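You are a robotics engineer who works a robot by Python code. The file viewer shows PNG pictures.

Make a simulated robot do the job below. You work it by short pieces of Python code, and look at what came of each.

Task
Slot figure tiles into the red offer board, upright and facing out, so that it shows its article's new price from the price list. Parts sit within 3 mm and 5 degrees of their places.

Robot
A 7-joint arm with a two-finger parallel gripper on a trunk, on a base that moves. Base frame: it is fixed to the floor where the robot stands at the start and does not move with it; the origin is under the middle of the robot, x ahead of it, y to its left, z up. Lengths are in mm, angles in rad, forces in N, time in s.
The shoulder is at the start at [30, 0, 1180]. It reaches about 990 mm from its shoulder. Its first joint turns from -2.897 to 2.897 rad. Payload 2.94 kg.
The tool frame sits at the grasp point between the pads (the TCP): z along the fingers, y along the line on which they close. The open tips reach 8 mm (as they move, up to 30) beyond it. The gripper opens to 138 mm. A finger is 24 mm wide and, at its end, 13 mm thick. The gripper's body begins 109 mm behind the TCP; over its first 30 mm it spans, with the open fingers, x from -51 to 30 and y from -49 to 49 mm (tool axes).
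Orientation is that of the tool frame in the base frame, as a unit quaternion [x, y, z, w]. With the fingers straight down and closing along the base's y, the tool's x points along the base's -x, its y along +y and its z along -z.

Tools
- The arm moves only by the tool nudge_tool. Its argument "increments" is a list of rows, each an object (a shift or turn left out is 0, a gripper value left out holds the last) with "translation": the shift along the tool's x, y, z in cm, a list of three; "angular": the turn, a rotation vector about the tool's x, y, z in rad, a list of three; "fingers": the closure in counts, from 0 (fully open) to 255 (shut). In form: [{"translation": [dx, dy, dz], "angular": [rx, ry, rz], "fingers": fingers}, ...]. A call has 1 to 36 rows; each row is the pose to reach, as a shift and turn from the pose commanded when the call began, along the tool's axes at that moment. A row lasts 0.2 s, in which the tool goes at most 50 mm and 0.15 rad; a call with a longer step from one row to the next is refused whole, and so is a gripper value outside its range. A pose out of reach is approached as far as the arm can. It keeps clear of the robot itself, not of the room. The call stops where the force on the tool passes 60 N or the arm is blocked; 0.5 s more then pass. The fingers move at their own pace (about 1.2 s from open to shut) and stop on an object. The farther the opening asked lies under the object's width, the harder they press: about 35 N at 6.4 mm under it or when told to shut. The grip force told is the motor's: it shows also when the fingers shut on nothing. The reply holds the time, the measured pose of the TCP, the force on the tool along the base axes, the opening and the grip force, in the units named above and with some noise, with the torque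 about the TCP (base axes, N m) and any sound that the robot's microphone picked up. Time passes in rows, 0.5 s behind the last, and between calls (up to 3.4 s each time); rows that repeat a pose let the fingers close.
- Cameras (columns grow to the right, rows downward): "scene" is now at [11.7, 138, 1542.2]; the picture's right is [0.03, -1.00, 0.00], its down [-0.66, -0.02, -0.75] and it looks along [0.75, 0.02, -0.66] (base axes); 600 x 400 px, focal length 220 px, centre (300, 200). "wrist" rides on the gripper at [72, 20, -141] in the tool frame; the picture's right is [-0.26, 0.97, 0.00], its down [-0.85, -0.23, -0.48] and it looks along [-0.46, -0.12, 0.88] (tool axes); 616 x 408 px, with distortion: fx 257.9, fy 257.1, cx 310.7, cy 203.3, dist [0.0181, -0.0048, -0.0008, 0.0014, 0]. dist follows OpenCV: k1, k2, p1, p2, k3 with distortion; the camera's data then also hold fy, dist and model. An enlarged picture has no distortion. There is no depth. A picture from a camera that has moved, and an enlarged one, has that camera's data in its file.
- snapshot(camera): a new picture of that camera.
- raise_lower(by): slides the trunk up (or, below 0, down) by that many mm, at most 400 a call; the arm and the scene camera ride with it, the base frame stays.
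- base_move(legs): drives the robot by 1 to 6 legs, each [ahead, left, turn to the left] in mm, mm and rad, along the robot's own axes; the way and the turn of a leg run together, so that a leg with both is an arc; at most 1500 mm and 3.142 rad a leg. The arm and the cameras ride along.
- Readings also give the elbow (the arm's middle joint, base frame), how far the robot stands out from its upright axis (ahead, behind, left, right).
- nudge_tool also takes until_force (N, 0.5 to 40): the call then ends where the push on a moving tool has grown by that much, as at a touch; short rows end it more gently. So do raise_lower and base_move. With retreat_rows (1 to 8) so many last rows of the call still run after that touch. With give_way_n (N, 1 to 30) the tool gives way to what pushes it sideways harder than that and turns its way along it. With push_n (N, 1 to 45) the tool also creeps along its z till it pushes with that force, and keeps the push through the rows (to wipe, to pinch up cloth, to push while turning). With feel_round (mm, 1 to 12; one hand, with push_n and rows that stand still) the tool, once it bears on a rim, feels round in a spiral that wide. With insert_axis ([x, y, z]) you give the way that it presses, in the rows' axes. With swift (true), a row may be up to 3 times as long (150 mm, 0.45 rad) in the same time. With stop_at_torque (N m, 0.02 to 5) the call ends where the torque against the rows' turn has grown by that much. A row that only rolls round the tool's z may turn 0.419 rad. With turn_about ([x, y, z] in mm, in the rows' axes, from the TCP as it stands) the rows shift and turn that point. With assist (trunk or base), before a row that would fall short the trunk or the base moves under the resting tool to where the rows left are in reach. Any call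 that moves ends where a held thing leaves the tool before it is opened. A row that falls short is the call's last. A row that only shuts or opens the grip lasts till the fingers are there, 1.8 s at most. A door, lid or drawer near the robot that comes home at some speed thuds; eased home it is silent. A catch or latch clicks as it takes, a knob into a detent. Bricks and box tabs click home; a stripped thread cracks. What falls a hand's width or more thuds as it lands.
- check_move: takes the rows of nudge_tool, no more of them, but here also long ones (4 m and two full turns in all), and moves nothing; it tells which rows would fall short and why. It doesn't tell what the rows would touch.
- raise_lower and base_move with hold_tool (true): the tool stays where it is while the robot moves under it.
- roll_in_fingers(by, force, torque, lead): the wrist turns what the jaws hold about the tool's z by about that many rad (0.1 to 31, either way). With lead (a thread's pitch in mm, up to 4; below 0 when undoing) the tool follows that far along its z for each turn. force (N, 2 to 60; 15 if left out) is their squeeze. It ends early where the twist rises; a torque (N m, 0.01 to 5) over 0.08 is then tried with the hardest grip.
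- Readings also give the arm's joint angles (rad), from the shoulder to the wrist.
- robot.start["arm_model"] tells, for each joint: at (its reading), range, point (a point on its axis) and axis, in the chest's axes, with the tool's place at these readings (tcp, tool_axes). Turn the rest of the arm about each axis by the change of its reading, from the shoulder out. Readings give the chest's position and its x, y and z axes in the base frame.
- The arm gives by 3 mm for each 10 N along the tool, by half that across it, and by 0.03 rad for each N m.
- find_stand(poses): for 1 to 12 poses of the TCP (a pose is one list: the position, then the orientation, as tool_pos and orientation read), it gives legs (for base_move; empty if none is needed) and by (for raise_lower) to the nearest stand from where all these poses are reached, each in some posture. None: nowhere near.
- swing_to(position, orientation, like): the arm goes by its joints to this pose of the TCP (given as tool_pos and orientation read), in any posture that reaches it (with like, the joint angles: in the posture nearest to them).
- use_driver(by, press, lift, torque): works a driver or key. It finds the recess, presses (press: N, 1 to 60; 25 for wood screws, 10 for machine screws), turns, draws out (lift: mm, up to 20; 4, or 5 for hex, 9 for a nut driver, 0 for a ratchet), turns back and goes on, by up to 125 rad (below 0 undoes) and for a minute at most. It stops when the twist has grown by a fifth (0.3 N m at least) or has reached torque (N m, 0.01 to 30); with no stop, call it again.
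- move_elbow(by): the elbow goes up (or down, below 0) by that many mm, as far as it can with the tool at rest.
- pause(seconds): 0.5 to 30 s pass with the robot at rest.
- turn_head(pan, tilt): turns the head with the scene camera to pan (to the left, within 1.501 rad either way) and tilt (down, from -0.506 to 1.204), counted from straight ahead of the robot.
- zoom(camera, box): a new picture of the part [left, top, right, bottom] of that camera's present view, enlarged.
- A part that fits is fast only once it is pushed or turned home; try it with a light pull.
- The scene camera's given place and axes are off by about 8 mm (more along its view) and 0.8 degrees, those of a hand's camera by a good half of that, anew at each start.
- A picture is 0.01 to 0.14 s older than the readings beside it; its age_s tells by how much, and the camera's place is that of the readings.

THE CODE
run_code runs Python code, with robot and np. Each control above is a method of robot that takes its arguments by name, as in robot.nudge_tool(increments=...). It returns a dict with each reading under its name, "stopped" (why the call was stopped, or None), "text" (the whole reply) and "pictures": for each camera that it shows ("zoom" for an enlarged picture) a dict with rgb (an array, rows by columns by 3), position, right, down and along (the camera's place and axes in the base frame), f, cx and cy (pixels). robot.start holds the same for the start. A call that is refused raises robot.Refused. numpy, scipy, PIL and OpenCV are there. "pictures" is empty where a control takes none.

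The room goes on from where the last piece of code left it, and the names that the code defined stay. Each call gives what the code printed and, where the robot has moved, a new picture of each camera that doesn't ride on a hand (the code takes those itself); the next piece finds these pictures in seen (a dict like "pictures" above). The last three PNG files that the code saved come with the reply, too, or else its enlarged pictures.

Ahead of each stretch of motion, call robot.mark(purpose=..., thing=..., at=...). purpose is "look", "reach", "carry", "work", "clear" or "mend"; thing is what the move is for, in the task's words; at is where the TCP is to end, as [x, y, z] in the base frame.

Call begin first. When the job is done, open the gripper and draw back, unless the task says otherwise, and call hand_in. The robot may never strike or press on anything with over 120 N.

Request:
begin()

```text
The code runs in /workdir/runs/start0.
time: 0.0
tool_pos: [403.8, 155.9, 1178.8]
orientation: [0.0, 1.0, 0.0, 0.0]
wrist_force: [-0.3, 0.1, 0.0]
ft_torque: [0.0, 0.01, 0.0]
opening: 137.8
grip_force: 0.1
joint angles: [-0.628, 0.086, -0.248, 1.834, 0.023, 1.223, 0.374]
elbow: [86.1, 33.0, 1536.1]
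trunk travel left (down, up): [-400.0, 53.0]
robot x, y, heading: [-0.3, -0.8, -0.001]
stands out: [454.0, 283.0, 283.0, 283.0]
chest position: [-0.8, -0.2, 1179.9]
chest axes: [[1.0, 0.0, 0.0], [0.0, 1.0, 0.0], [0.0, 0.0, 1.0]]
head pan, tilt: [0.033, 0.726]
at 0 s; pictures: scene
```

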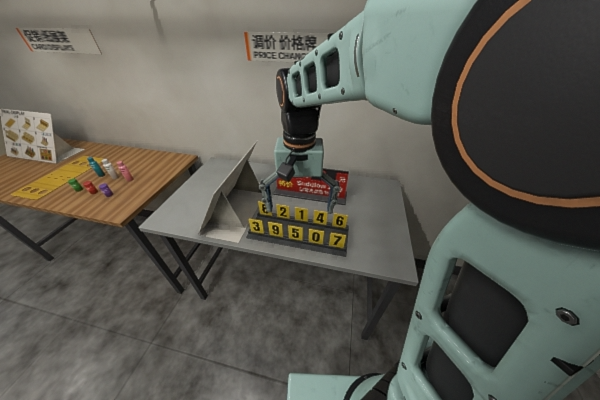

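```python
from PIL import Image
import json
print(robot.start.keys())
print(robot.start['arm_model'])
def save(p,name):
    Image.fromarray(np.asarray(p['rgb']).astype(np.uint8)).save(name)
def info(p): return {k:v for k,v in p.items() if k!='rgb'}
r=robot.zoom(camera='scene',box=[180,130,380,270]); z1=r['pictures']['zoom']; save(z1,'z1.png'); print(info(z1), z1['rgb'].shape)
r=robot.zoom(camera='scene',box=[260,155,360,222]); z2=r['pictures']['zoom']; save(z2,'z2.png')
r=robot.snapshot(camera='wrist'); w0=r['pictures']['wrist']; save(w0,'w0.png'); print(info(w0))
```

```text
dict_keys(['stopped', 'text', 'time', 'tool_pos', 'orientation', 'wrist_force', 'ft_torque', 'opening', 'grip_force', 'joint angles', 'elbow', 'trunk travel left (down, up)', 'robot x, y, heading', 'stands out', 'chest position', 'chest axes', 'head pan, tilt', 'pictures', 'arm_model'])
{'at': [-0.62762, 0.08517, -0.24784, 1.83486, 0.02234, 1.22417, 0.37315], 'range': [[-2.86234, 2.86234], [-1.46608, 2.05949], [-2.56563, 2.56563], [0.03491, 2.56563], [-2.86234, 2.86234], [-2.00713, 2.00713], [-3.00197, 3.00197]], 'point': [[30.0, 0.0, -140.0], [30.0, 0.0, 0.0], [37.4, 5.4, 107.6], [86.4, 30.6, 355.9], [195.1, 73.9, 350.0], [403.5, 155.6, 269.2], [403.5, 155.6, 199.2]], 'axis': [[0.0, 0.0, -1.0], [-0.5873, 0.8094, 0.0], [0.0688, 0.0499, 0.9964], [-0.3715, 0.9282, -0.0208], [0.8758, 0.3429, -0.3396], [-0.3646, 0.9312, 0.0001], [0.0, 0.0001, -1.0]], 'slides': [False, False, False, False, False, False, False], 'tcp': [403.5, 155.6, -2.8], 'tool_axes': [[-1.0, 0.0, 0.0], [0.0, 1.0, 0.0001], [0.0, 0.0001, -1.0]]}
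{'position': array([  11.7,  138. , 1542.2]), 'right': array([ 0.0329, -0.9995,  0.    ]), 'down': array([-0.6631, -0.0218, -0.7482]), 'along': array([ 0.7478,  0.0246, -0.6635]), 'f': 629.0, 'cx': 357.1, 'cy': 200.0, 'age_s': 0.031} (400, 600, 3)
{'position': array([ 332. ,  175.9, 1319.2]), 'right': array([0.2629, 0.9649, 0.0018]), 'down': array([ 0.848 , -0.2319,  0.4767]), 'along': array([ 0.4604, -0.1238, -0.879 ]), 'f': 257.9, 'cx': 310.7, 'cy': 203.3, 'fy': 257.1, 'dist': array([ 0.0181, -0.0048, -0.0008,  0.0014,  0.    ]), 'model': 'radial', 'age_s': 0.034}
at 0 s; pictures: z1.png, z2.png, w0.png
```

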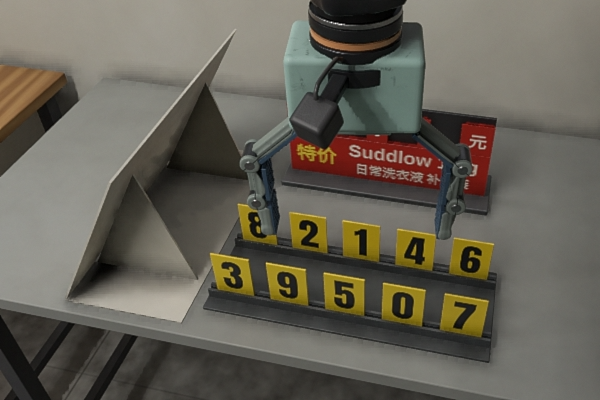

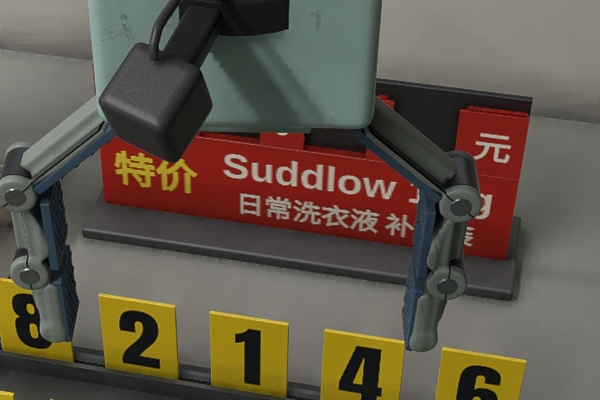

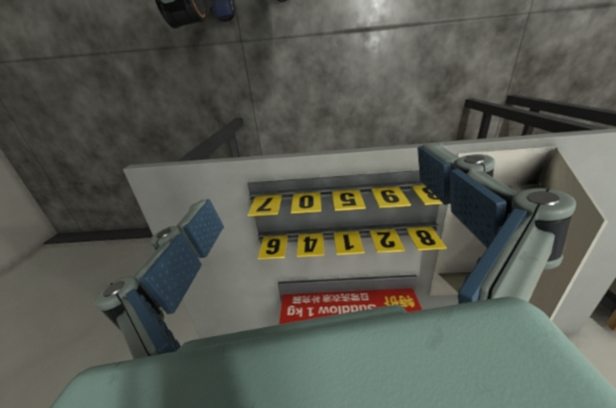

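```python
r=robot.zoom(camera='wrist',box=[235,160,475,340]); wz1=r['pictures']['zoom']; save(wz1,'wz1.png'); print(info(wz1), wz1['rgb'].shape)
r=robot.zoom(camera='scene',box=[240,190,360,270]); z3=r['pictures']['zoom']; save(z3,'z3.png'); print(info(z3))
r=robot.zoom(camera='scene',box=[150,130,330,250]); z4=r['pictures']['zoom']; save(z4,'z4.png'); print(info(z4))
s0=robot.start['pictures']['scene']; print(info(s0))
```

```text
{'position': array([ 332. ,  175.9, 1319.2]), 'right': array([0.2629, 0.9649, 0.0018]), 'down': array([ 0.848 , -0.2319,  0.4767]), 'along': array([ 0.4604, -0.1238, -0.879 ]), 'f': 588.6, 'cx': 208.5, 'cy': 98.9, 'age_s': 0.034} (411, 616, 3)
{'position': array([  11.7,  138. , 1542.2]), 'right': array([ 0.0329, -0.9995,  0.    ]), 'down': array([-0.6631, -0.0218, -0.7482]), 'along': array([ 0.7478,  0.0246, -0.6635]), 'f': 1100.7, 'cx': 300.0, 'cy': 50.0, 'age_s': 0.031}
{'position': array([  11.7,  138. , 1542.2]), 'right': array([ 0.0329, -0.9995,  0.    ]), 'down': array([-0.6631, -0.0218, -0.7482]), 'along': array([ 0.7478,  0.0246, -0.6635]), 'f': 733.8, 'cx': 500.0, 'cy': 233.3, 'age_s': 0.031}
{'position': array([  11.7,  138. , 1542.2]), 'right': array([ 0.0329, -0.9995,  0.    ]), 'down': array([-0.6631, -0.0218, -0.7482]), 'along': array([ 0.7478,  0.0246, -0.6635]), 'f': 220.1, 'cx': 300.0, 'cy': 200.0, 'age_s': 0.031}
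at 0 s; pictures: wz1.png, z3.png, z4.png
```

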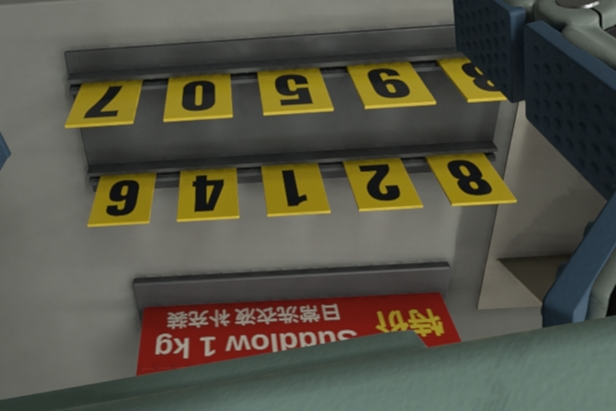

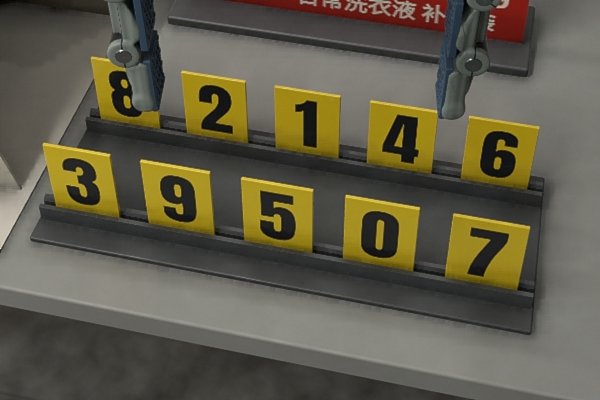

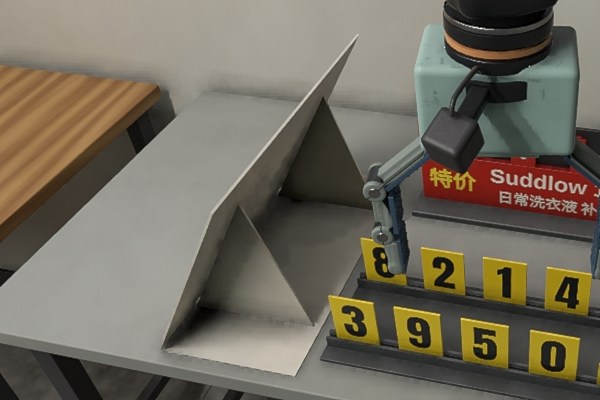

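```python
import cv2
def ray(p,u,v):
    if 'dist' in p and p.get('dist') is not None:
        K=np.array([[p['f'],0,p['cx']],[0,p.get('fy',p['f']),p['cy']],[0,0,1]])
        x,y=cv2.undistortPoints(np.array([[[u,v]]],float),K,np.array(p['dist']))[0,0]
    else:
        x,y=(u-p['cx'])/p['f'],(v-p['cy'])/p['f']
    d=np.array(p['along'])+x*np.array(p['right'])+y*np.array(p['down'])
    return np.array(p['position'],float),d/np.linalg.norm(d)
def tri(*obs):
    A=np.zeros((3,3));b=np.zeros(3);R=[ray(*o) for o in obs]
    for o,d in R:
        M=np.eye(3)-np.outer(d,d);A+=M;b+=M@o
    X=np.linalg.solve(A,b)
    return X,[np.linalg.norm(np.cross(X-o,d)) for o,d in R]
def atz(p,u,v,z):
    o,d=ray(p,u,v);return o+d*(z-o[2])/d[2]
np.set_printoptions(precision=2,suppress=True)
for n,a,b in [('7TL',(453,213),(133,123)),('7TR',(530,226),(66,126)),('6TL',(468,116),(150,223)),('6TR',(539,126),(88,226)),('8TL',(91,56),(517,202)),('9TL',(140,160),(436,103)),('9TR',(210,172),(365,108)),('2TL',(181,71),(423,207)),('rackFR',(531,333),(65,52)),('boardbaseFR',(529,74),(133,279))]:
    print(n,*tri((z3,*a),(wz1,*b)))
```

```text
7TL [572.47  39.83 875.27] [np.float64(3.5357235331042536), np.float64(3.53572353310416)]
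7TR [560.22 -18.33 875.7 ] [np.float64(4.029449482214598), np.float64(4.029449482214489)]
6TL [696.15  15.29 859.63] [np.float64(2.451427632238484), np.float64(2.4514276322383584)]
6TR [678.87 -43.26 866.15] [np.float64(2.782367216866566), np.float64(2.782367216866478)]
8TL [688.93 337.   934.32] [np.float64(4.633988263299125), np.float64(4.633988263299117)]
9TL [598.7  287.9  904.84] [np.float64(5.152993686436101), np.float64(5.152993686436069)]
9TR [597.9  233.91 891.78] [np.float64(5.315144128619759), np.float64(5.315144128619877)]
2TL [698.21 266.68 909.22] [np.float64(5.303690741620899), np.float64(5.303690741620843)]
rackFR [525.89 -26.85 784.6 ] [np.float64(4.3843083316822815), np.float64(4.3843083316823055)]
boardbaseFR [865.63 -72.73 753.53] [np.float64(3.723498180777055), np.float64(3.723498180777144)]
at 0 s; pictures: none, as the robot has not moved
```

```python
for zt in (760,800,840):
    print('zt',zt)
    for n,uv in [('tabFL',(139,227)),('tabFR',(417,283)),('tabBL',(212,157)),('tabBR',(399,177)),('woodFR',(124,223)),('woodBR',(198,155)),('woodF0',(0,197))]:
        print(n,atz(s0,*uv,zt))
    for n,uv in [('list near bottom',(163,348)),('list base near R',(296,375)),('far gusset',(280,195)),('near gusset',(200,306))]:
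        print(n,atz(z4,*uv,zt))
for n,uv in [('legFL',(204,298)),('legFR',(366,339)),('woodleg',(181,292)),('woodleg2',(51,260))]:
    print(n,atz(s0,*uv,0))
for z in (950,1000,1050,1100): print(z,atz(z4,211,213,z),atz(z4,358,35,z))
```

```text
zt 760
tabFL [676.98 917.88 760.  ]
tabFR [ 437.88 -287.93  760.  ]
tabBL [1318.36  785.86  760.  ]
tabBR [1123.42 -426.88  760.  ]
woodFR [ 699.53 1004.44  760.  ]
woodBR [1341.79  892.2   760.  ]
woodF0 [ 864.17 1798.94  760.  ]
list near bottom [642.15 619.29 760.  ]
list base near R [602.82 426.74 760.  ]
far gusset [979.41 545.6  760.  ]
near gusset [720.76 595.12 760.  ]
zt 800
tabFL [642.96 878.   800.  ]
tabFR [ 416.09 -266.15  800.  ]
tabBL [1251.54  752.73  800.  ]
tabBR [1066.57 -397.99  800.  ]
woodFR [664.35 960.13 800.  ]
woodBR [1273.77  853.63  800.  ]
woodF0 [ 820.58 1714.    800.  ]
list near bottom [609.91 594.68 800.  ]
list base near R [572.59 411.97 800.  ]
far gusset [929.92 524.76 800.  ]
near gusset [684.5  571.74 800.  ]
zt 840
tabFL [608.94 838.12 840.  ]
tabFR [ 394.29 -244.37  840.  ]
tabBL [1184.72  719.6   840.  ]
tabBR [1009.72 -369.1   840.  ]
woodFR [629.18 915.82 840.  ]
woodBR [1205.75  815.06  840.  ]
woodF0 [ 776.99 1629.06  840.  ]
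list near bottom [577.67 570.07 840.  ]
list base near R [542.37 397.21 840.  ]
far gusset [880.44 503.91 840.  ]
near gusset [648.24 548.36 840.  ]
legFL [689.78 835.63  -0.  ]
legFR [ 471.77 -254.17    0.  ]
woodleg [ 727.07 1016.14    0.  ]
woodleg2 [ 953.62 2181.43    0.  ]
950 [705.6  523.87 950.  ] [1193.55  425.44  950.  ]
1000 [ 647.01  491.29 1000.  ] [1093.76  401.17 1000.  ]
1050 [ 588.42  458.72 1050.  ] [ 993.98  376.9  1050.  ]
1100 [ 529.84  426.14 1100.  ] [ 894.19  352.63 1100.  ]
at 0 s; pictures: none, as the robot has not moved
```

```python
for uv in [(300,0),(400,0),(500,0),(615,0),(615,90),(470,100),(200,25)]:
    print(uv,atz(w0,*uv,0))
for uv in [(0,399),(100,399),(200,399),(290,399)]:
    print(uv,atz(s0,*uv,0))
r=robot.zoom(camera='scene',box=[265,160,355,220]); z2=r['pictures']['zoom']
r=robot.zoom(camera='wrist',box=[270,265,430,335]); wz2=r['pictures']['zoom']; save(wz2,'wz2.png')
Image.fromarray(wz2['rgb'][::-1,::-1].copy()).save('wz2.png')
r=robot.zoom(camera='scene',box=[235,15,335,80]); save(r['pictures']['zoom'],'sign.png')
```

```text
(300, 0) [106.67 193.95   0.  ]
(400, 0) [214.28 583.21   0.  ]
(500, 0) [322.89 969.67   0.  ]
(615, 0) [ 446.66 1412.59    0.  ]
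(615, 90) [ 817.91 1504.41    0.  ]
(470, 100) [683.18 864.83   0.  ]
(200, 25) [  76.65 -234.76    0.  ]
(0, 399) [ 130.73 1711.56    0.  ]
(100, 399) [ 147.94 1188.92    0.  ]
(200, 399) [165.14 666.27   0.  ]
(290, 399) [180.62 195.89   0.  ]
at 0 s; pictures: wz2.png, sign.png
```

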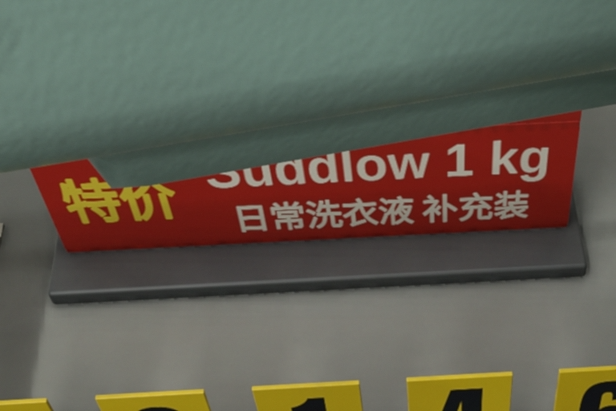

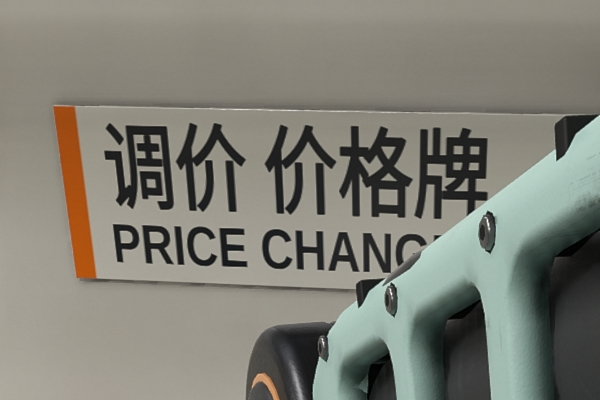

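```python
robot.mark(purpose='look',thing='price list',at=[637,874,1179])
r=robot.base_move(legs=[[87,857,-0.28]])
print(r['text'])
r1=r
s1=robot.snapshot(camera='scene')['pictures']['scene']; print(info(s1))
```

```text
time: 7.9
tool_pos: [637.1, 859.8, 1177.7]
orientation: [0.142, 0.99, 0.0, 0.0]
wrist_force: [-0.7, 0.4, 0.4]
ft_torque: [0.0, 0.0, -0.02]
opening: 137.8
grip_force: 0.0
joint angles: [-0.628, 0.086, -0.248, 1.834, 0.023, 1.223, 0.374]
elbow: [299.9, 828.7, 1536.1]
trunk travel left (down, up): [-400.0, 53.0]
robot x, y, heading: [207.0, 823.6, -0.285]
stands out: [455.0, 283.0, 283.0, 283.0]
chest position: [205.9, 823.5, 1179.0]
chest axes: [[0.9597, -0.2809, -0.0002], [0.2809, 0.9597, 0.0002], [0.0001, -0.0003, 1.0]]
head pan, tilt: [0.033, 0.726]
{'position': array([ 256.3,  953. , 1542.3]), 'right': array([-0.25, -0.97, -0.  ]), 'down': array([-0.64,  0.17, -0.75]), 'along': array([ 0.72, -0.19, -0.66]), 'f': 220.1, 'cx': 300.0, 'cy': 200.0, 'age_s': 0.046}
at 8 s; pictures: scene
```

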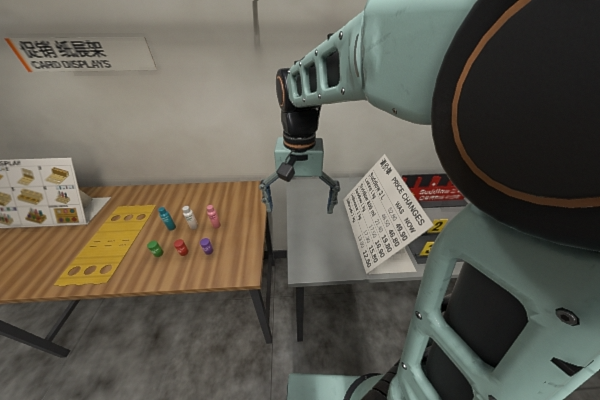

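```python
zl=robot.zoom(camera='scene',box=[295,150,481,274])['pictures']['zoom']; save(zl,'zl.png')
zl1=robot.zoom(camera='scene',box=[337,150,437,216.67])['pictures']['zoom']
zl2=robot.zoom(camera='scene',box=[337,210,437,276.67])['pictures']['zoom']
print(info(zl1),info(zl2),zl1['rgb'].shape)
big=np.vstack([zl1['rgb'][:360],zl2['rgb']])
src=np.float32([[(385-337)*6,(154-150)*6],[(433-337)*6,(223-150)*6],[(367-337)*6,(274-150)*6],[(343-337)*6,(200-150)*6]])
dst=np.float32([[20,20],[920,20],[920,660],[20,660]])
Image.fromarray(cv2.warpPerspective(big,cv2.getPerspectiveTransform(src,dst),(940,680),flags=cv2.INTER_CUBIC)).save('list.png')
zb1=robot.zoom(camera='scene',box=[395,165,470,215])['pictures']['zoom']; save(zb1,'zb1.png')
```

```text
{'position': array([ 256.3,  953. , 1542.3]), 'right': array([-0.25, -0.97, -0.  ]), 'down': array([-0.64,  0.17, -0.75]), 'along': array([ 0.72, -0.19, -0.66]), 'f': 1320.2, 'cx': -221.7, 'cy': 299.9, 'age_s': 0.046} {'position': array([ 256.3,  953. , 1542.3]), 'right': array([-0.25, -0.97, -0.  ]), 'down': array([-0.64,  0.17, -0.75]), 'along': array([ 0.72, -0.19, -0.66]), 'f': 1320.2, 'cx': -221.7, 'cy': -60.0, 'age_s': 0.046} (400, 600, 3)
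at 8 s; pictures: zl.png, list.png, zb1.png
```

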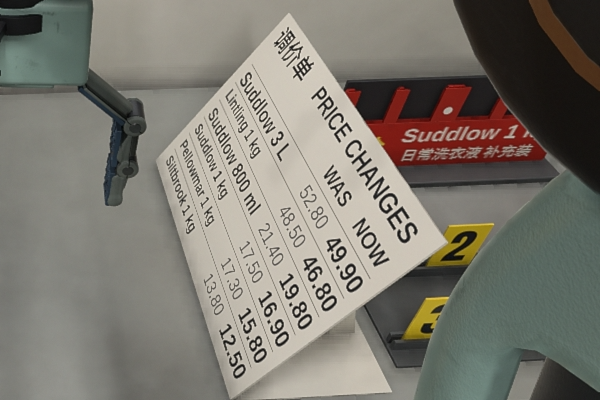

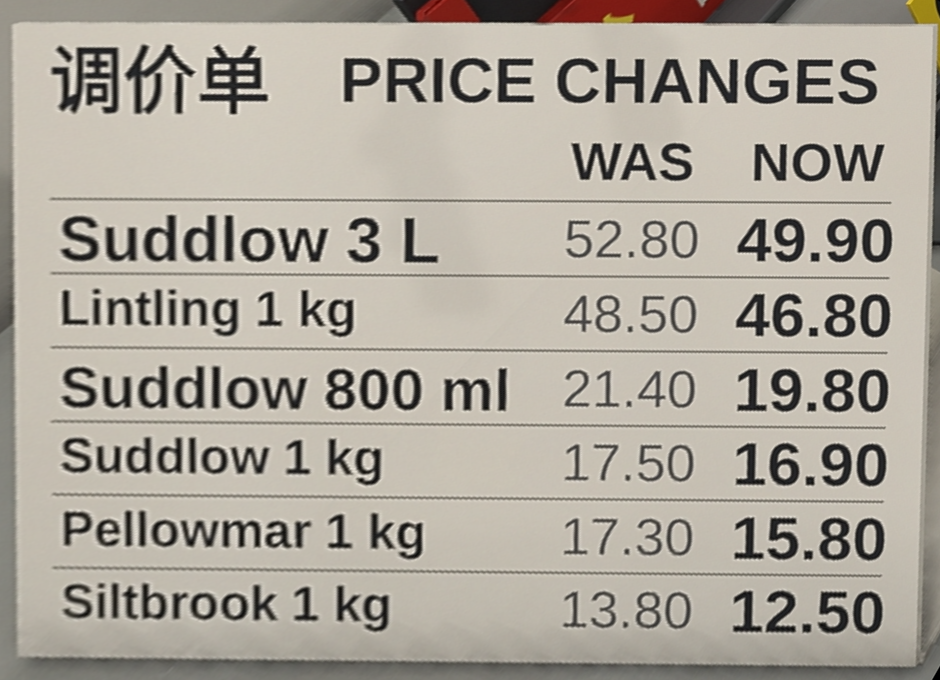

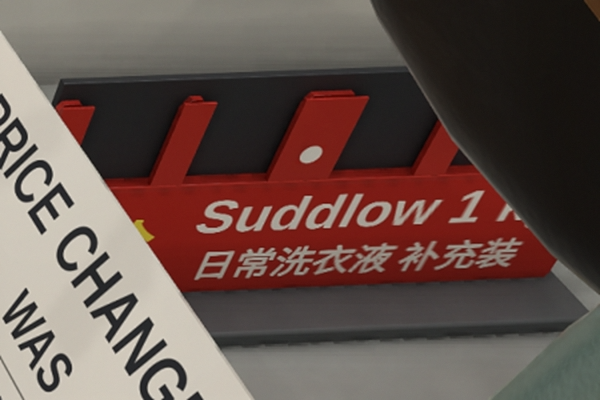

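```python
np.set_printoptions(precision=3,suppress=True)
zr1=robot.zoom(camera='scene',box=[385,212,485,278.67])['pictures']['zoom']; save(zr1,'zr1.png')
w1=robot.snapshot(camera='wrist')['pictures']['wrist']; save(w1,'w1.png')
print(info(zr1)); print(info(zb1)); print(info(z2))
save(z2,'z2.png')
```

```text
{'position': array([ 256.3,  953. , 1542.3]), 'right': array([-0.249, -0.968, -0.   ]), 'down': array([-0.643,  0.166, -0.748]), 'along': array([ 0.725, -0.186, -0.664]), 'f': 1320.2, 'cx': -509.6, 'cy': -72.0, 'age_s': 0.046}
{'position': array([ 256.3,  953. , 1542.3]), 'right': array([-0.249, -0.968, -0.   ]), 'down': array([-0.643,  0.166, -0.748]), 'along': array([ 0.725, -0.186, -0.664]), 'f': 1761.1, 'cx': -760.0, 'cy': 280.0, 'age_s': 0.046}
{'position': array([  11.7,  138. , 1542.2]), 'right': array([ 0.033, -1.   ,  0.   ]), 'down': array([-0.663, -0.022, -0.748]), 'along': array([ 0.748,  0.025, -0.663]), 'f': 1467.6, 'cx': 233.3, 'cy': 266.7, 'age_s': 0.031}
at 8 s; pictures: zr1.png, w1.png, z2.png
```

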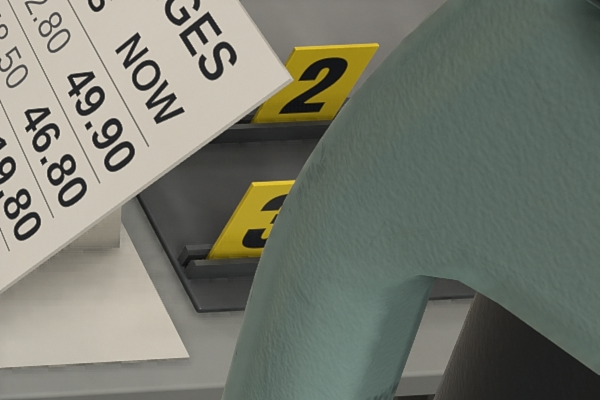

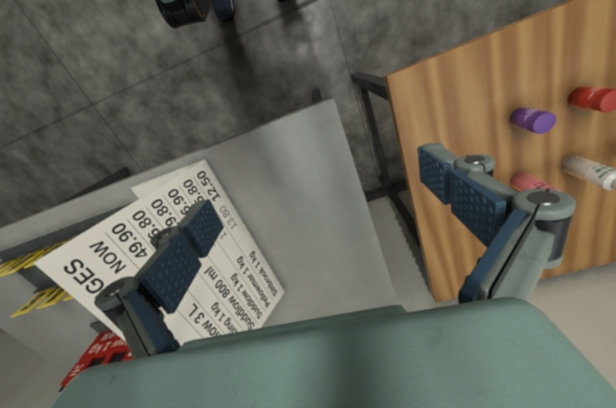

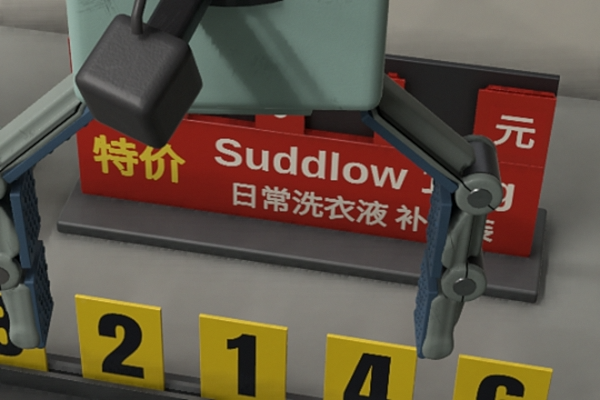

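```python
np.set_printoptions(precision=1,suppress=True)
for n,a,b in [('2TL',(z3,181,71),(zr1,295,46)),('2TR',(z3,246,81),(zr1,379,43)),('3TL',(z3,43,143),(zr1,252,182)),('rackFL',(z3,30,240),(zr1,197,311)),
 ('listbaseR',(z4,296,375),(zr1,189,357)),('listtopnear',(z4,211,213),(zr1,292,79)),('listtopfar',(z4,358,35),(zl,290,13)),('listbotnear',(z4,163,348),(zl,231,398)),
 ('tabFL',(s0,139,227),(s1,288,284)),('S',(z2,228,152),(zb1,218,217)),('dotblock BR',(z2,303,129),(zb1,331,173)),('dotblock BL',(z2,256,124),(zb1,268,178))]:
    X,e=tri(a,b); print(n,X,np.round(e,1))
```

```text
2TL [721.  266.4 884.3] [0.6 0.6]
2TR [709.6 208.3 884.2] [1. 1.]
3TL [630.5 370.2 883.3] [1.1 1.1]
rackFL [603.8 390.7 789.4] [1.4 1.4]
listbaseR [577.5 416.  789.5] [2.5 2.5]
listtopnear [ 584.8  457.4 1051.7] [1.1 1.1]
listtopfar [ 995.1  377.  1050. ] [0.5 0.5]
listbotnear [617.3 601.8 788.2] [1.7 1.7]
tabFL [654.7 895.7 781.6] [3.1 3.1]
S [908.7 171.8 861.9] [1.3 1.3]
dotblock BR [897.6 115.5 893.1] [1.2 1.2]
dotblock BL [906.6 150.7 889.9] [1.6 1.6]
at 8 s; pictures: none, as the robot has not moved
```

```python
th=-0.195
U=np.array([np.cos(th),np.sin(th),0]);V=np.array([-np.sin(th),np.cos(th),0]);Z=np.array([0,0,1.])
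def T(X): return np.array([X@U,X@V,X[2]])
def B(u,v,z): return u*U+v*V+z*Z
def atu(p,a,b,u):
    o,d=ray(p,a,b);return o+d*(u-o@U)/(d@U)
tl={'3':((43,143),(111,154)),'9':((140,160),(210,172)),'5':((241,177),(313,189)),'0':((345,195),(420,207)),'7':((453,213),(530,226)),'2':((181,71),(246,81)),'1':((274,85),(340,96)),'4':((370,100),(438,110)),'6':((468,116),(539,126))}
for k,(a,b) in tl.items():
    A,Bq=atz(z3,*a,884),atz(z3,*b,884); print(k,T(A),T(Bq),T((A+Bq)/2),np.linalg.norm(A-Bq).round(1))
print('tile 0 visible bottom',T(atu(z3,343,258,546)),T(atu(z3,414,271,546)))
ub=T(np.array([908.7,171.8,861.9]))[0];print('ub',ub)
for n,uv in [('p0 TR',(96,105)),('p1 TL',(186,102)),('p1 TR',(218,101)),('p1 BL',(149,184)),('p1 BR',(181,183)),('dot TL',(307,97)),('dot TR',(369,96)),('dot BL',(267,180)),('dot BR',(330,178)),('p3 BL',(413,173)),('p3 BR',(444,172)),('back TL',(61,79)),('red bottom',(400,280))]:
    print(n,T(atu(zb1,*uv,ub)))
for n,uv in [('yuan TL',(479,89)),('yuan TR',(556,97)),('back TR',(559,76)),('red BR',(531,256)),('red BL',(82,193)),('p3 TR',(405,80))]:
    print(n,T(atu(z2,*uv,ub)), T(atu(z2,*uv,ub+8)))
```

```text
3 [547.6 485.3 884. ] [548.6 426.5 884. ] [548.1 455.9 884. ] 58.8
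9 [547.7 401.2 884. ] [548.  342.3 884. ] [547.8 371.8 884. ] 59.0
5 [548.4 316.7 884. ] [549.1 258.  884. ] [548.8 287.3 884. ] 58.7
0 [548.7 232.2 884. ] [549.9 173.1 884. ] [549.3 202.6 884. ] 59.1
7 [549.7 147.4 884. ] [550.1  88.5 884. ] [549.9 117.9 884. ] 58.9
2 [656.9 401.3 884. ] [657.4 342.1 884. ] [657.1 371.7 884. ] 59.2
1 [658. 317. 884.] [657.4 258.3 884. ] [657.7 287.7 884. ] 58.7
4 [658.4 232.3 884. ] [659.5 173.8 884. ] [658.9 203.1 884. ] 58.4
6 [658.  148.2 884. ] [659.6  89.  884. ] [658.8 118.6 884. ] 59.2
tile 0 visible bottom [546.  231.3 808.3] [546.  172.  808.5]
ub 858.1889266131567
p0 TR [858.2 448.9 948.2]
p1 TL [858.2 396.1 948.1]
p1 TR [858.2 377.2 948. ]
p1 BL [858.2 396.8 888.2]
p1 BR [858.2 377.2 888. ]
dot TL [858.2 325.  948.7]
dot TR [858.2 287.9 947.9]
dot BL [858.2 324.5 887.9]
dot BR [858.2 285.6 887.7]
p3 BL [858.2 235.1 889.2]
p3 BR [858.2 215.8 889.1]
back TL [858.2 475.4 967.3]
red bottom [858.2 203.8 801.9]
yuan TL [858.2 162.5 950. ] [866.2 162.8 944.5]
yuan TR [858.2 109.1 951.6] [866.2 108.9 946.2]
back TR [858.2 109.6 969.1] [866.2 109.4 963.8]
red BR [858.2 106.8 804.8] [866.2 106.6 798. ]
red BL [858.2 465.5 801.4] [866.2 468.5 794.6]
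p3 TR [858.2 215.  949.5] [866.2 215.7 944.1]
at 8 s; pictures: none, as the robot has not moved
```

```python
from scipy.spatial.transform import Rotation as Rot
Rg=np.column_stack([-V,-U,-Z]); qg=Rot.from_matrix(Rg).as_quat()
poses=[list(B(*p))+list(qg) for p in [(658,288,878),(659,118,878),(548,372,878),(549,203,878),(862,423,1060),(862,423,965),(862,189,1060),(862,189,965)]]
try:
    r=robot.find_stand(poses=[[float(x) for x in p] for p in poses]); print(r['text'])
except Exception as e: print(e)
p=robot.zoom(camera='wrist',box=[130,0,330,100])['pictures']['zoom']; save(p,'a.png')
p=robot.zoom(camera='scene',box=[240,260,450,400])['pictures']['zoom']; save(p,'b.png')
am=robot.start['arm_model']
def fk(q,full=False):
    R=np.eye(3);t=np.zeros(3);pts=[]
    for i in range(7):
        p=np.array(am['point'][i]);a=np.array(am['axis'][i]);a=a/np.linalg.norm(a)
        pts.append(R@p+t)
        Ri=Rot.from_rotvec(a*(q[i]-am['at'][i])).as_matrix()
        t=t+R@(p-Ri@p);R=R@Ri
    out=(R@np.array(am['tcp'])+t,R@np.array(am['tool_axes']).T)
    return out+(pts,) if full else out
for q4 in (0.035,0.2,0.4,0.6,0.8,1.0,1.2,2.0,2.56):
    q=list(am['at']);q[3]=q4;pts=fk(q,True)[2];print(q4,np.linalg.norm(pts[5]-pts[1]))
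```

```text
legs: [[300.0, -225.0, 0.0]]
by: 0.0
0.035 711.1414362529216
0.2 713.3345382377316
0.4 709.4897208480692
0.6 698.5573259373139
0.8 680.6466540603527
1.0 655.9367833113961
1.2 624.6747954939564
2.0 441.2733380015711
2.56 269.2736350290273
at 8 s; pictures: scene, a.png, b.png
```

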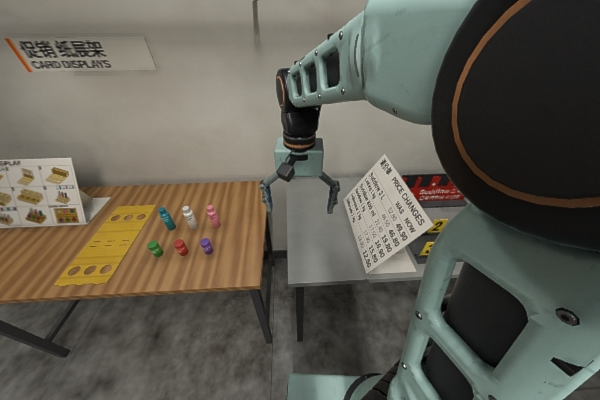

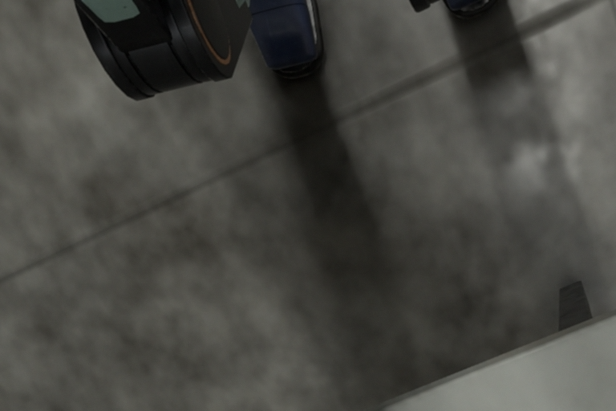

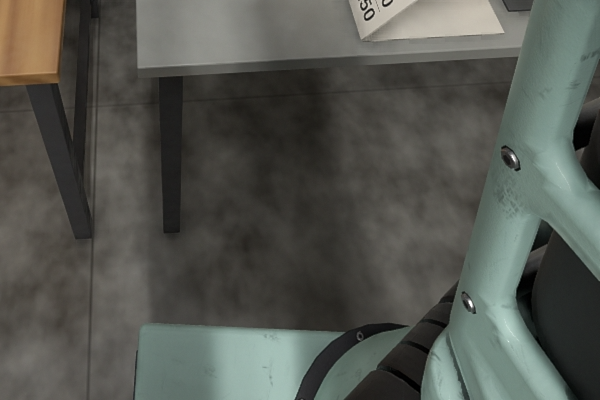

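```python
x0,y0,h0=r1['robot x, y, heading']
tg=B(175,290,0); dh=th-h0; hm=h0+dh/2
d=tg[:2]-[x0,y0]
leg=[float(d[0]*np.cos(hm)+d[1]*np.sin(hm)),float(-d[0]*np.sin(hm)+d[1]*np.cos(hm)),float(dh)]
print(leg)
robot.mark(purpose='reach',thing='figure tile 1',at=[float(x) for x in B(579,446,1179)])
r=robot.base_move(legs=[leg]); print(r['text']); r2=r
s2=robot.snapshot(camera='scene')['pictures']['scene']; print(info(s2))
def proj(p,X):
    d=np.array(X)-p['position'];x,y,z=d@p['right'],d@p['down'],d@p['along']
    if p.get('dist') is not None:
        K=np.array([[p['f'],0,p['cx']],[0,p.get('fy',p['f']),p['cy']],[0,0,1]])
        return cv2.projectPoints(np.array([[x,y,z]],float),np.zeros(3),np.zeros(3),K,np.array(p['dist']))[0][0,0]
    return np.array([p['cx']+p['f']*x/z,p['cy']+p['f']*y/z])
def zoomat(cam,X,w,ref=None):
    if ref is None: ref=robot.snapshot(camera=cam)['pictures'][cam]
    H,W=ref['rgb'].shape[:2];c=proj(ref,X);h=w*H/W
    l=float(np.clip(c[0]-w/2,0,W-w));t=float(np.clip(c[1]-h/2,0,H-h))
    return robot.zoom(camera=cam,box=[l,t,l+w,t+h])['pictures']['zoom']
def save2(p,name,k=2):
    Image.fromarray(cv2.resize(np.asarray(p['rgb']).astype(np.uint8),None,fx=k,fy=k,interpolation=cv2.INTER_CUBIC)).save(name)
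zb2=zoomat('scene',B(860,288,890),105,s2); save2(zb2,'zb2.png')
zr2=zoomat('scene',B(600,288,850),150,s2); save2(zr2,'zr2.png')
```

```text
[156.48216865846888, -551.6196327560837, 0.08999999999999997]
time: 13.0
tool_pos: [655.6, 333.4, 1177.2]
orientation: [0.092, 0.996, 0.001, 0.0]
wrist_force: [0.3, 0.4, 0.4]
ft_torque: [-0.02, 0.0, -0.03]
opening: 137.8
grip_force: 0.2
joint angles: [-0.627, 0.086, -0.248, 1.834, 0.023, 1.223, 0.372]
elbow: [321.3, 268.0, 1536.3]
trunk travel left (down, up): [-400.0, 53.0]
robot x, y, heading: [231.3, 256.6, -0.186]
stands out: [454.0, 283.0, 283.0, 283.0]
chest position: [229.9, 255.1, 1181.2]
chest axes: [[0.9829, -0.1844, 0.0002], [0.1844, 0.9829, 0.0002], [-0.0002, -0.0001, 1.0]]
head pan, tilt: [0.033, 0.726]
{'position': array([ 267. ,  388.2, 1542.3]), 'right': array([-0.2, -1. , -0. ]), 'down': array([-0.7,  0.1, -0.7]), 'along': array([ 0.7, -0.1, -0.7]), 'f': 220.1, 'cx': 300.0, 'cy': 200.0, 'age_s': 0.03}
at 13 s; pictures: scene, zb2.png, zr2.png
```

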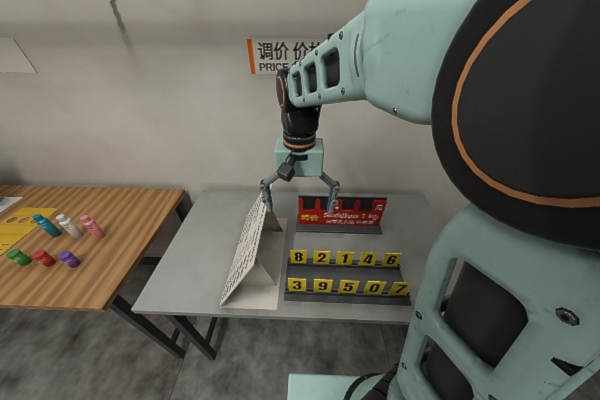

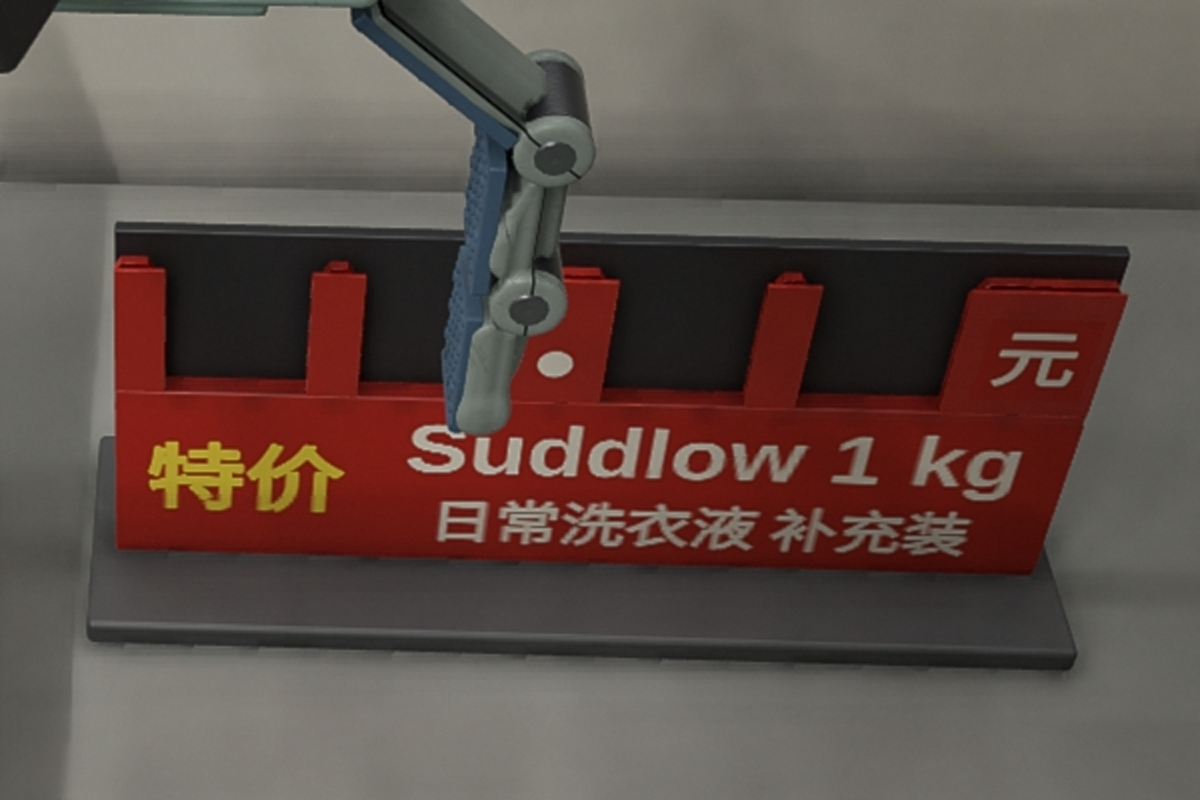

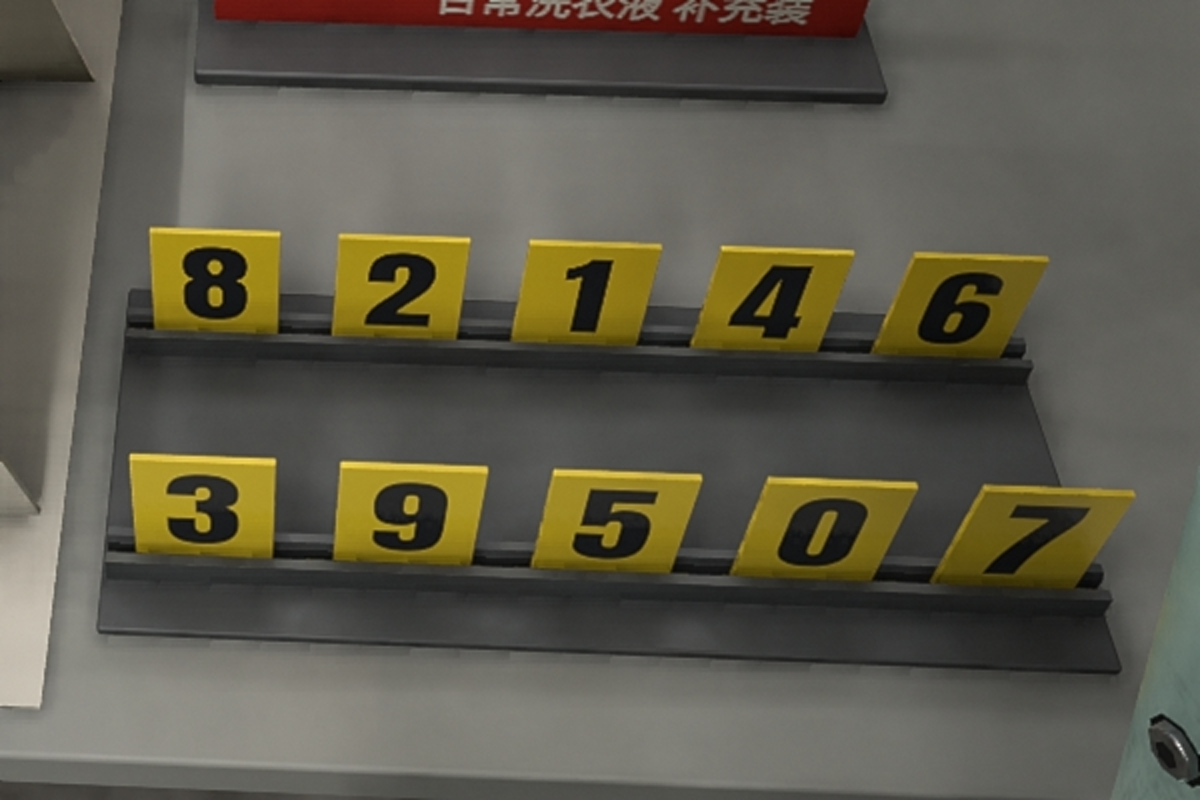

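```python
np.set_printoptions(precision=2,suppress=True)
za=zoomat('scene',B(860,420,925),40,s2); save2(za,'za.png')
zc=zoomat('scene',B(860,225,925),50,s2); save2(zc,'zc.png')
w2=robot.snapshot(camera='wrist')['pictures']['wrist']; save2(w2,'w2.png')
```

```text
at 13 s; pictures: za.png, zc.png, w2.png
```

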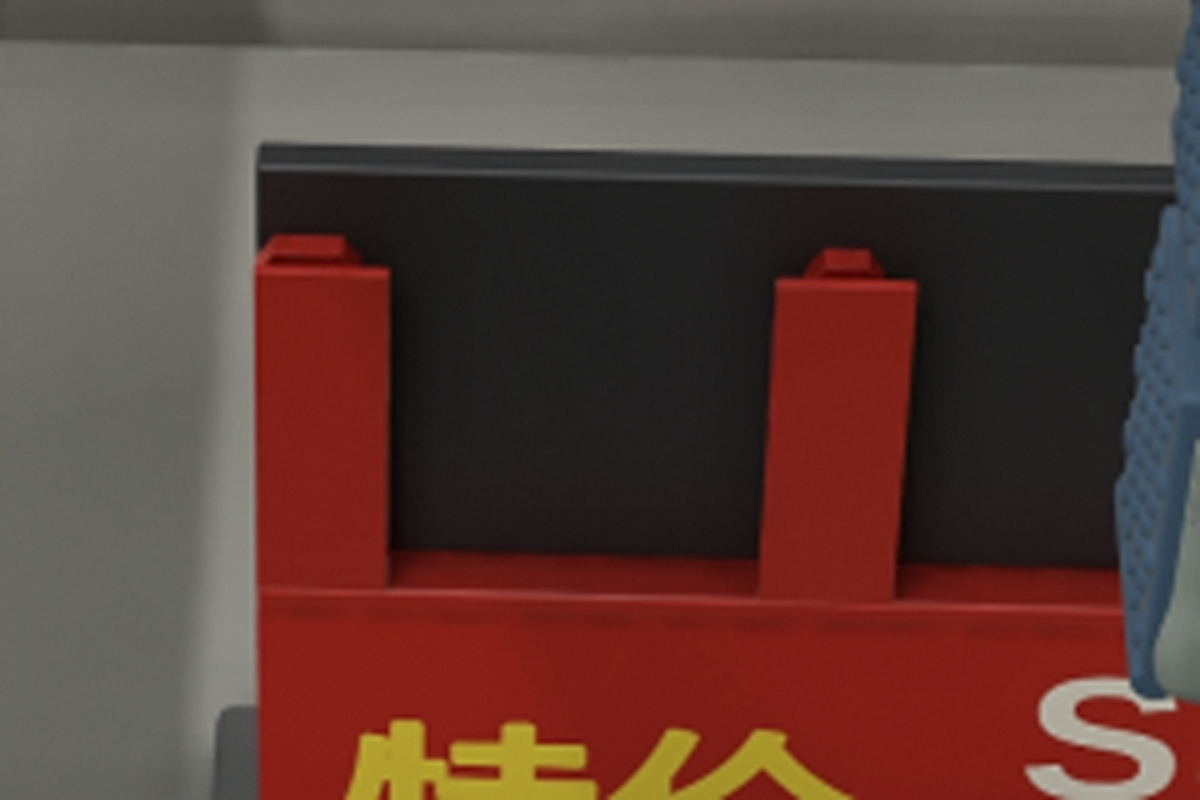

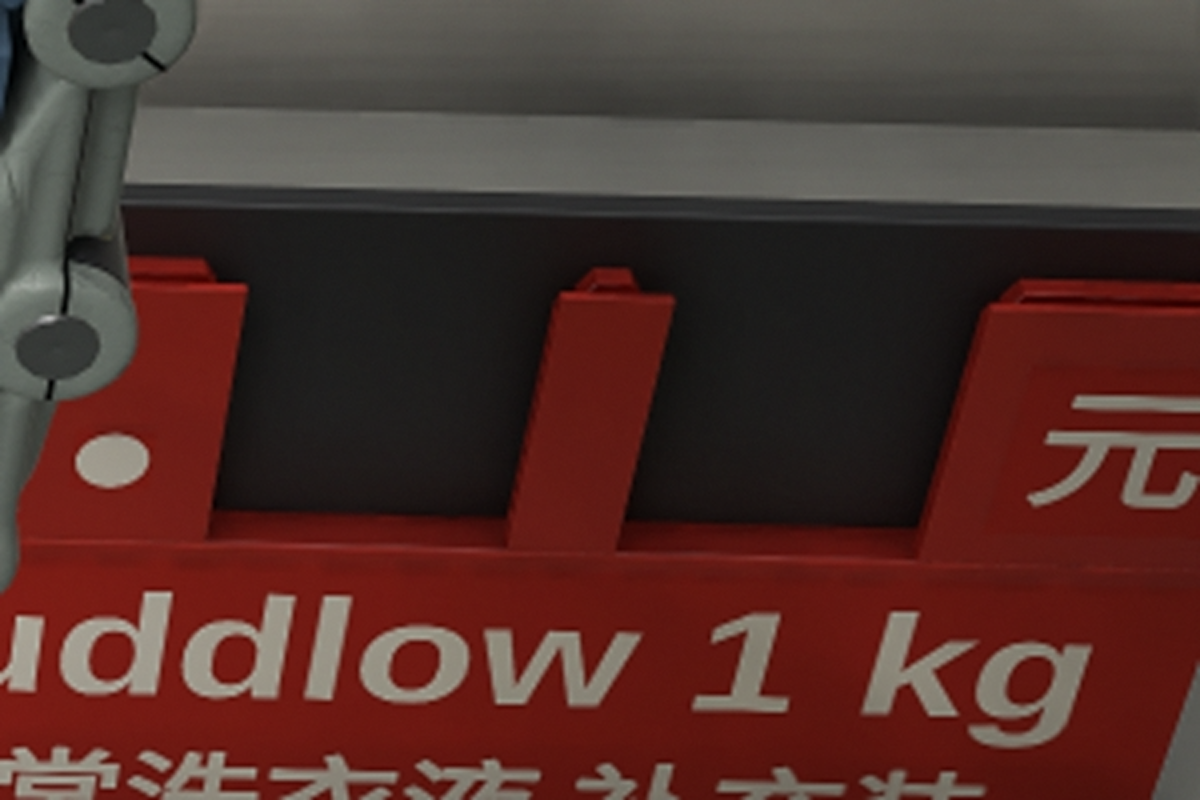

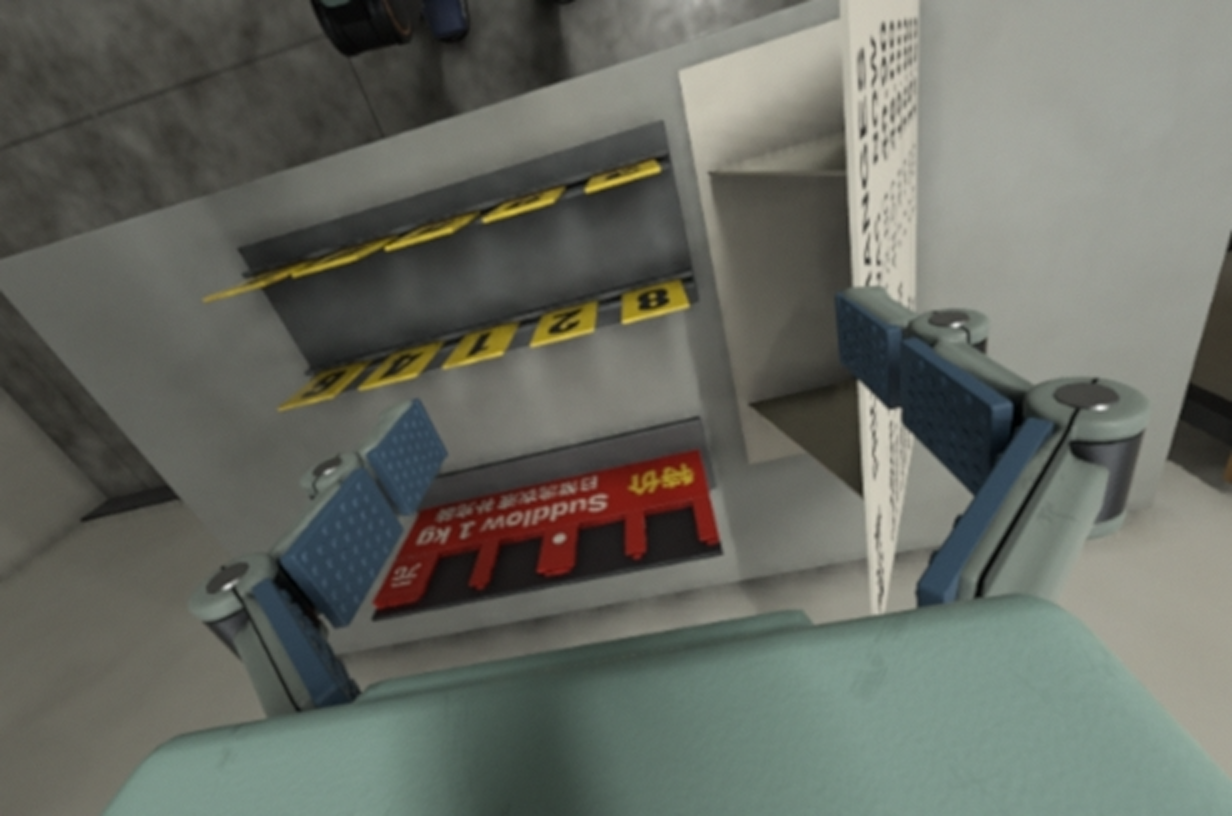

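```python
wb2=zoomat('wrist',B(860,288,900),200,w2); save2(wb2,'wb2.png')
wr2=zoomat('wrist',B(610,290,870),260,w2); save2(wr2,'wr2.png')
zh2=zoomat('scene',np.array(r2['tool_pos'])+[0,0,40],105,s2); save2(zh2,'zh2.png')
wf2a=robot.zoom(camera='wrist',box=[130,185,250,264.5])['pictures']['zoom']
wf2b=robot.zoom(camera='wrist',box=[395,135,515,214.5])['pictures']['zoom']
tiles0={'1':(657.7,287.7),'6':(658.8,118.6),'9':(547.8,371.8),'0':(549.3,202.6)}
zt2={k:zoomat('scene',B(*uv,850),60,s2) for k,uv in tiles0.items()}
wt2={k:zoomat('wrist',B(*uv,860),100,w2) for k,uv in tiles0.items()}
```

```text
at 13 s; pictures: wb2.png, wr2.png, zh2.png
```

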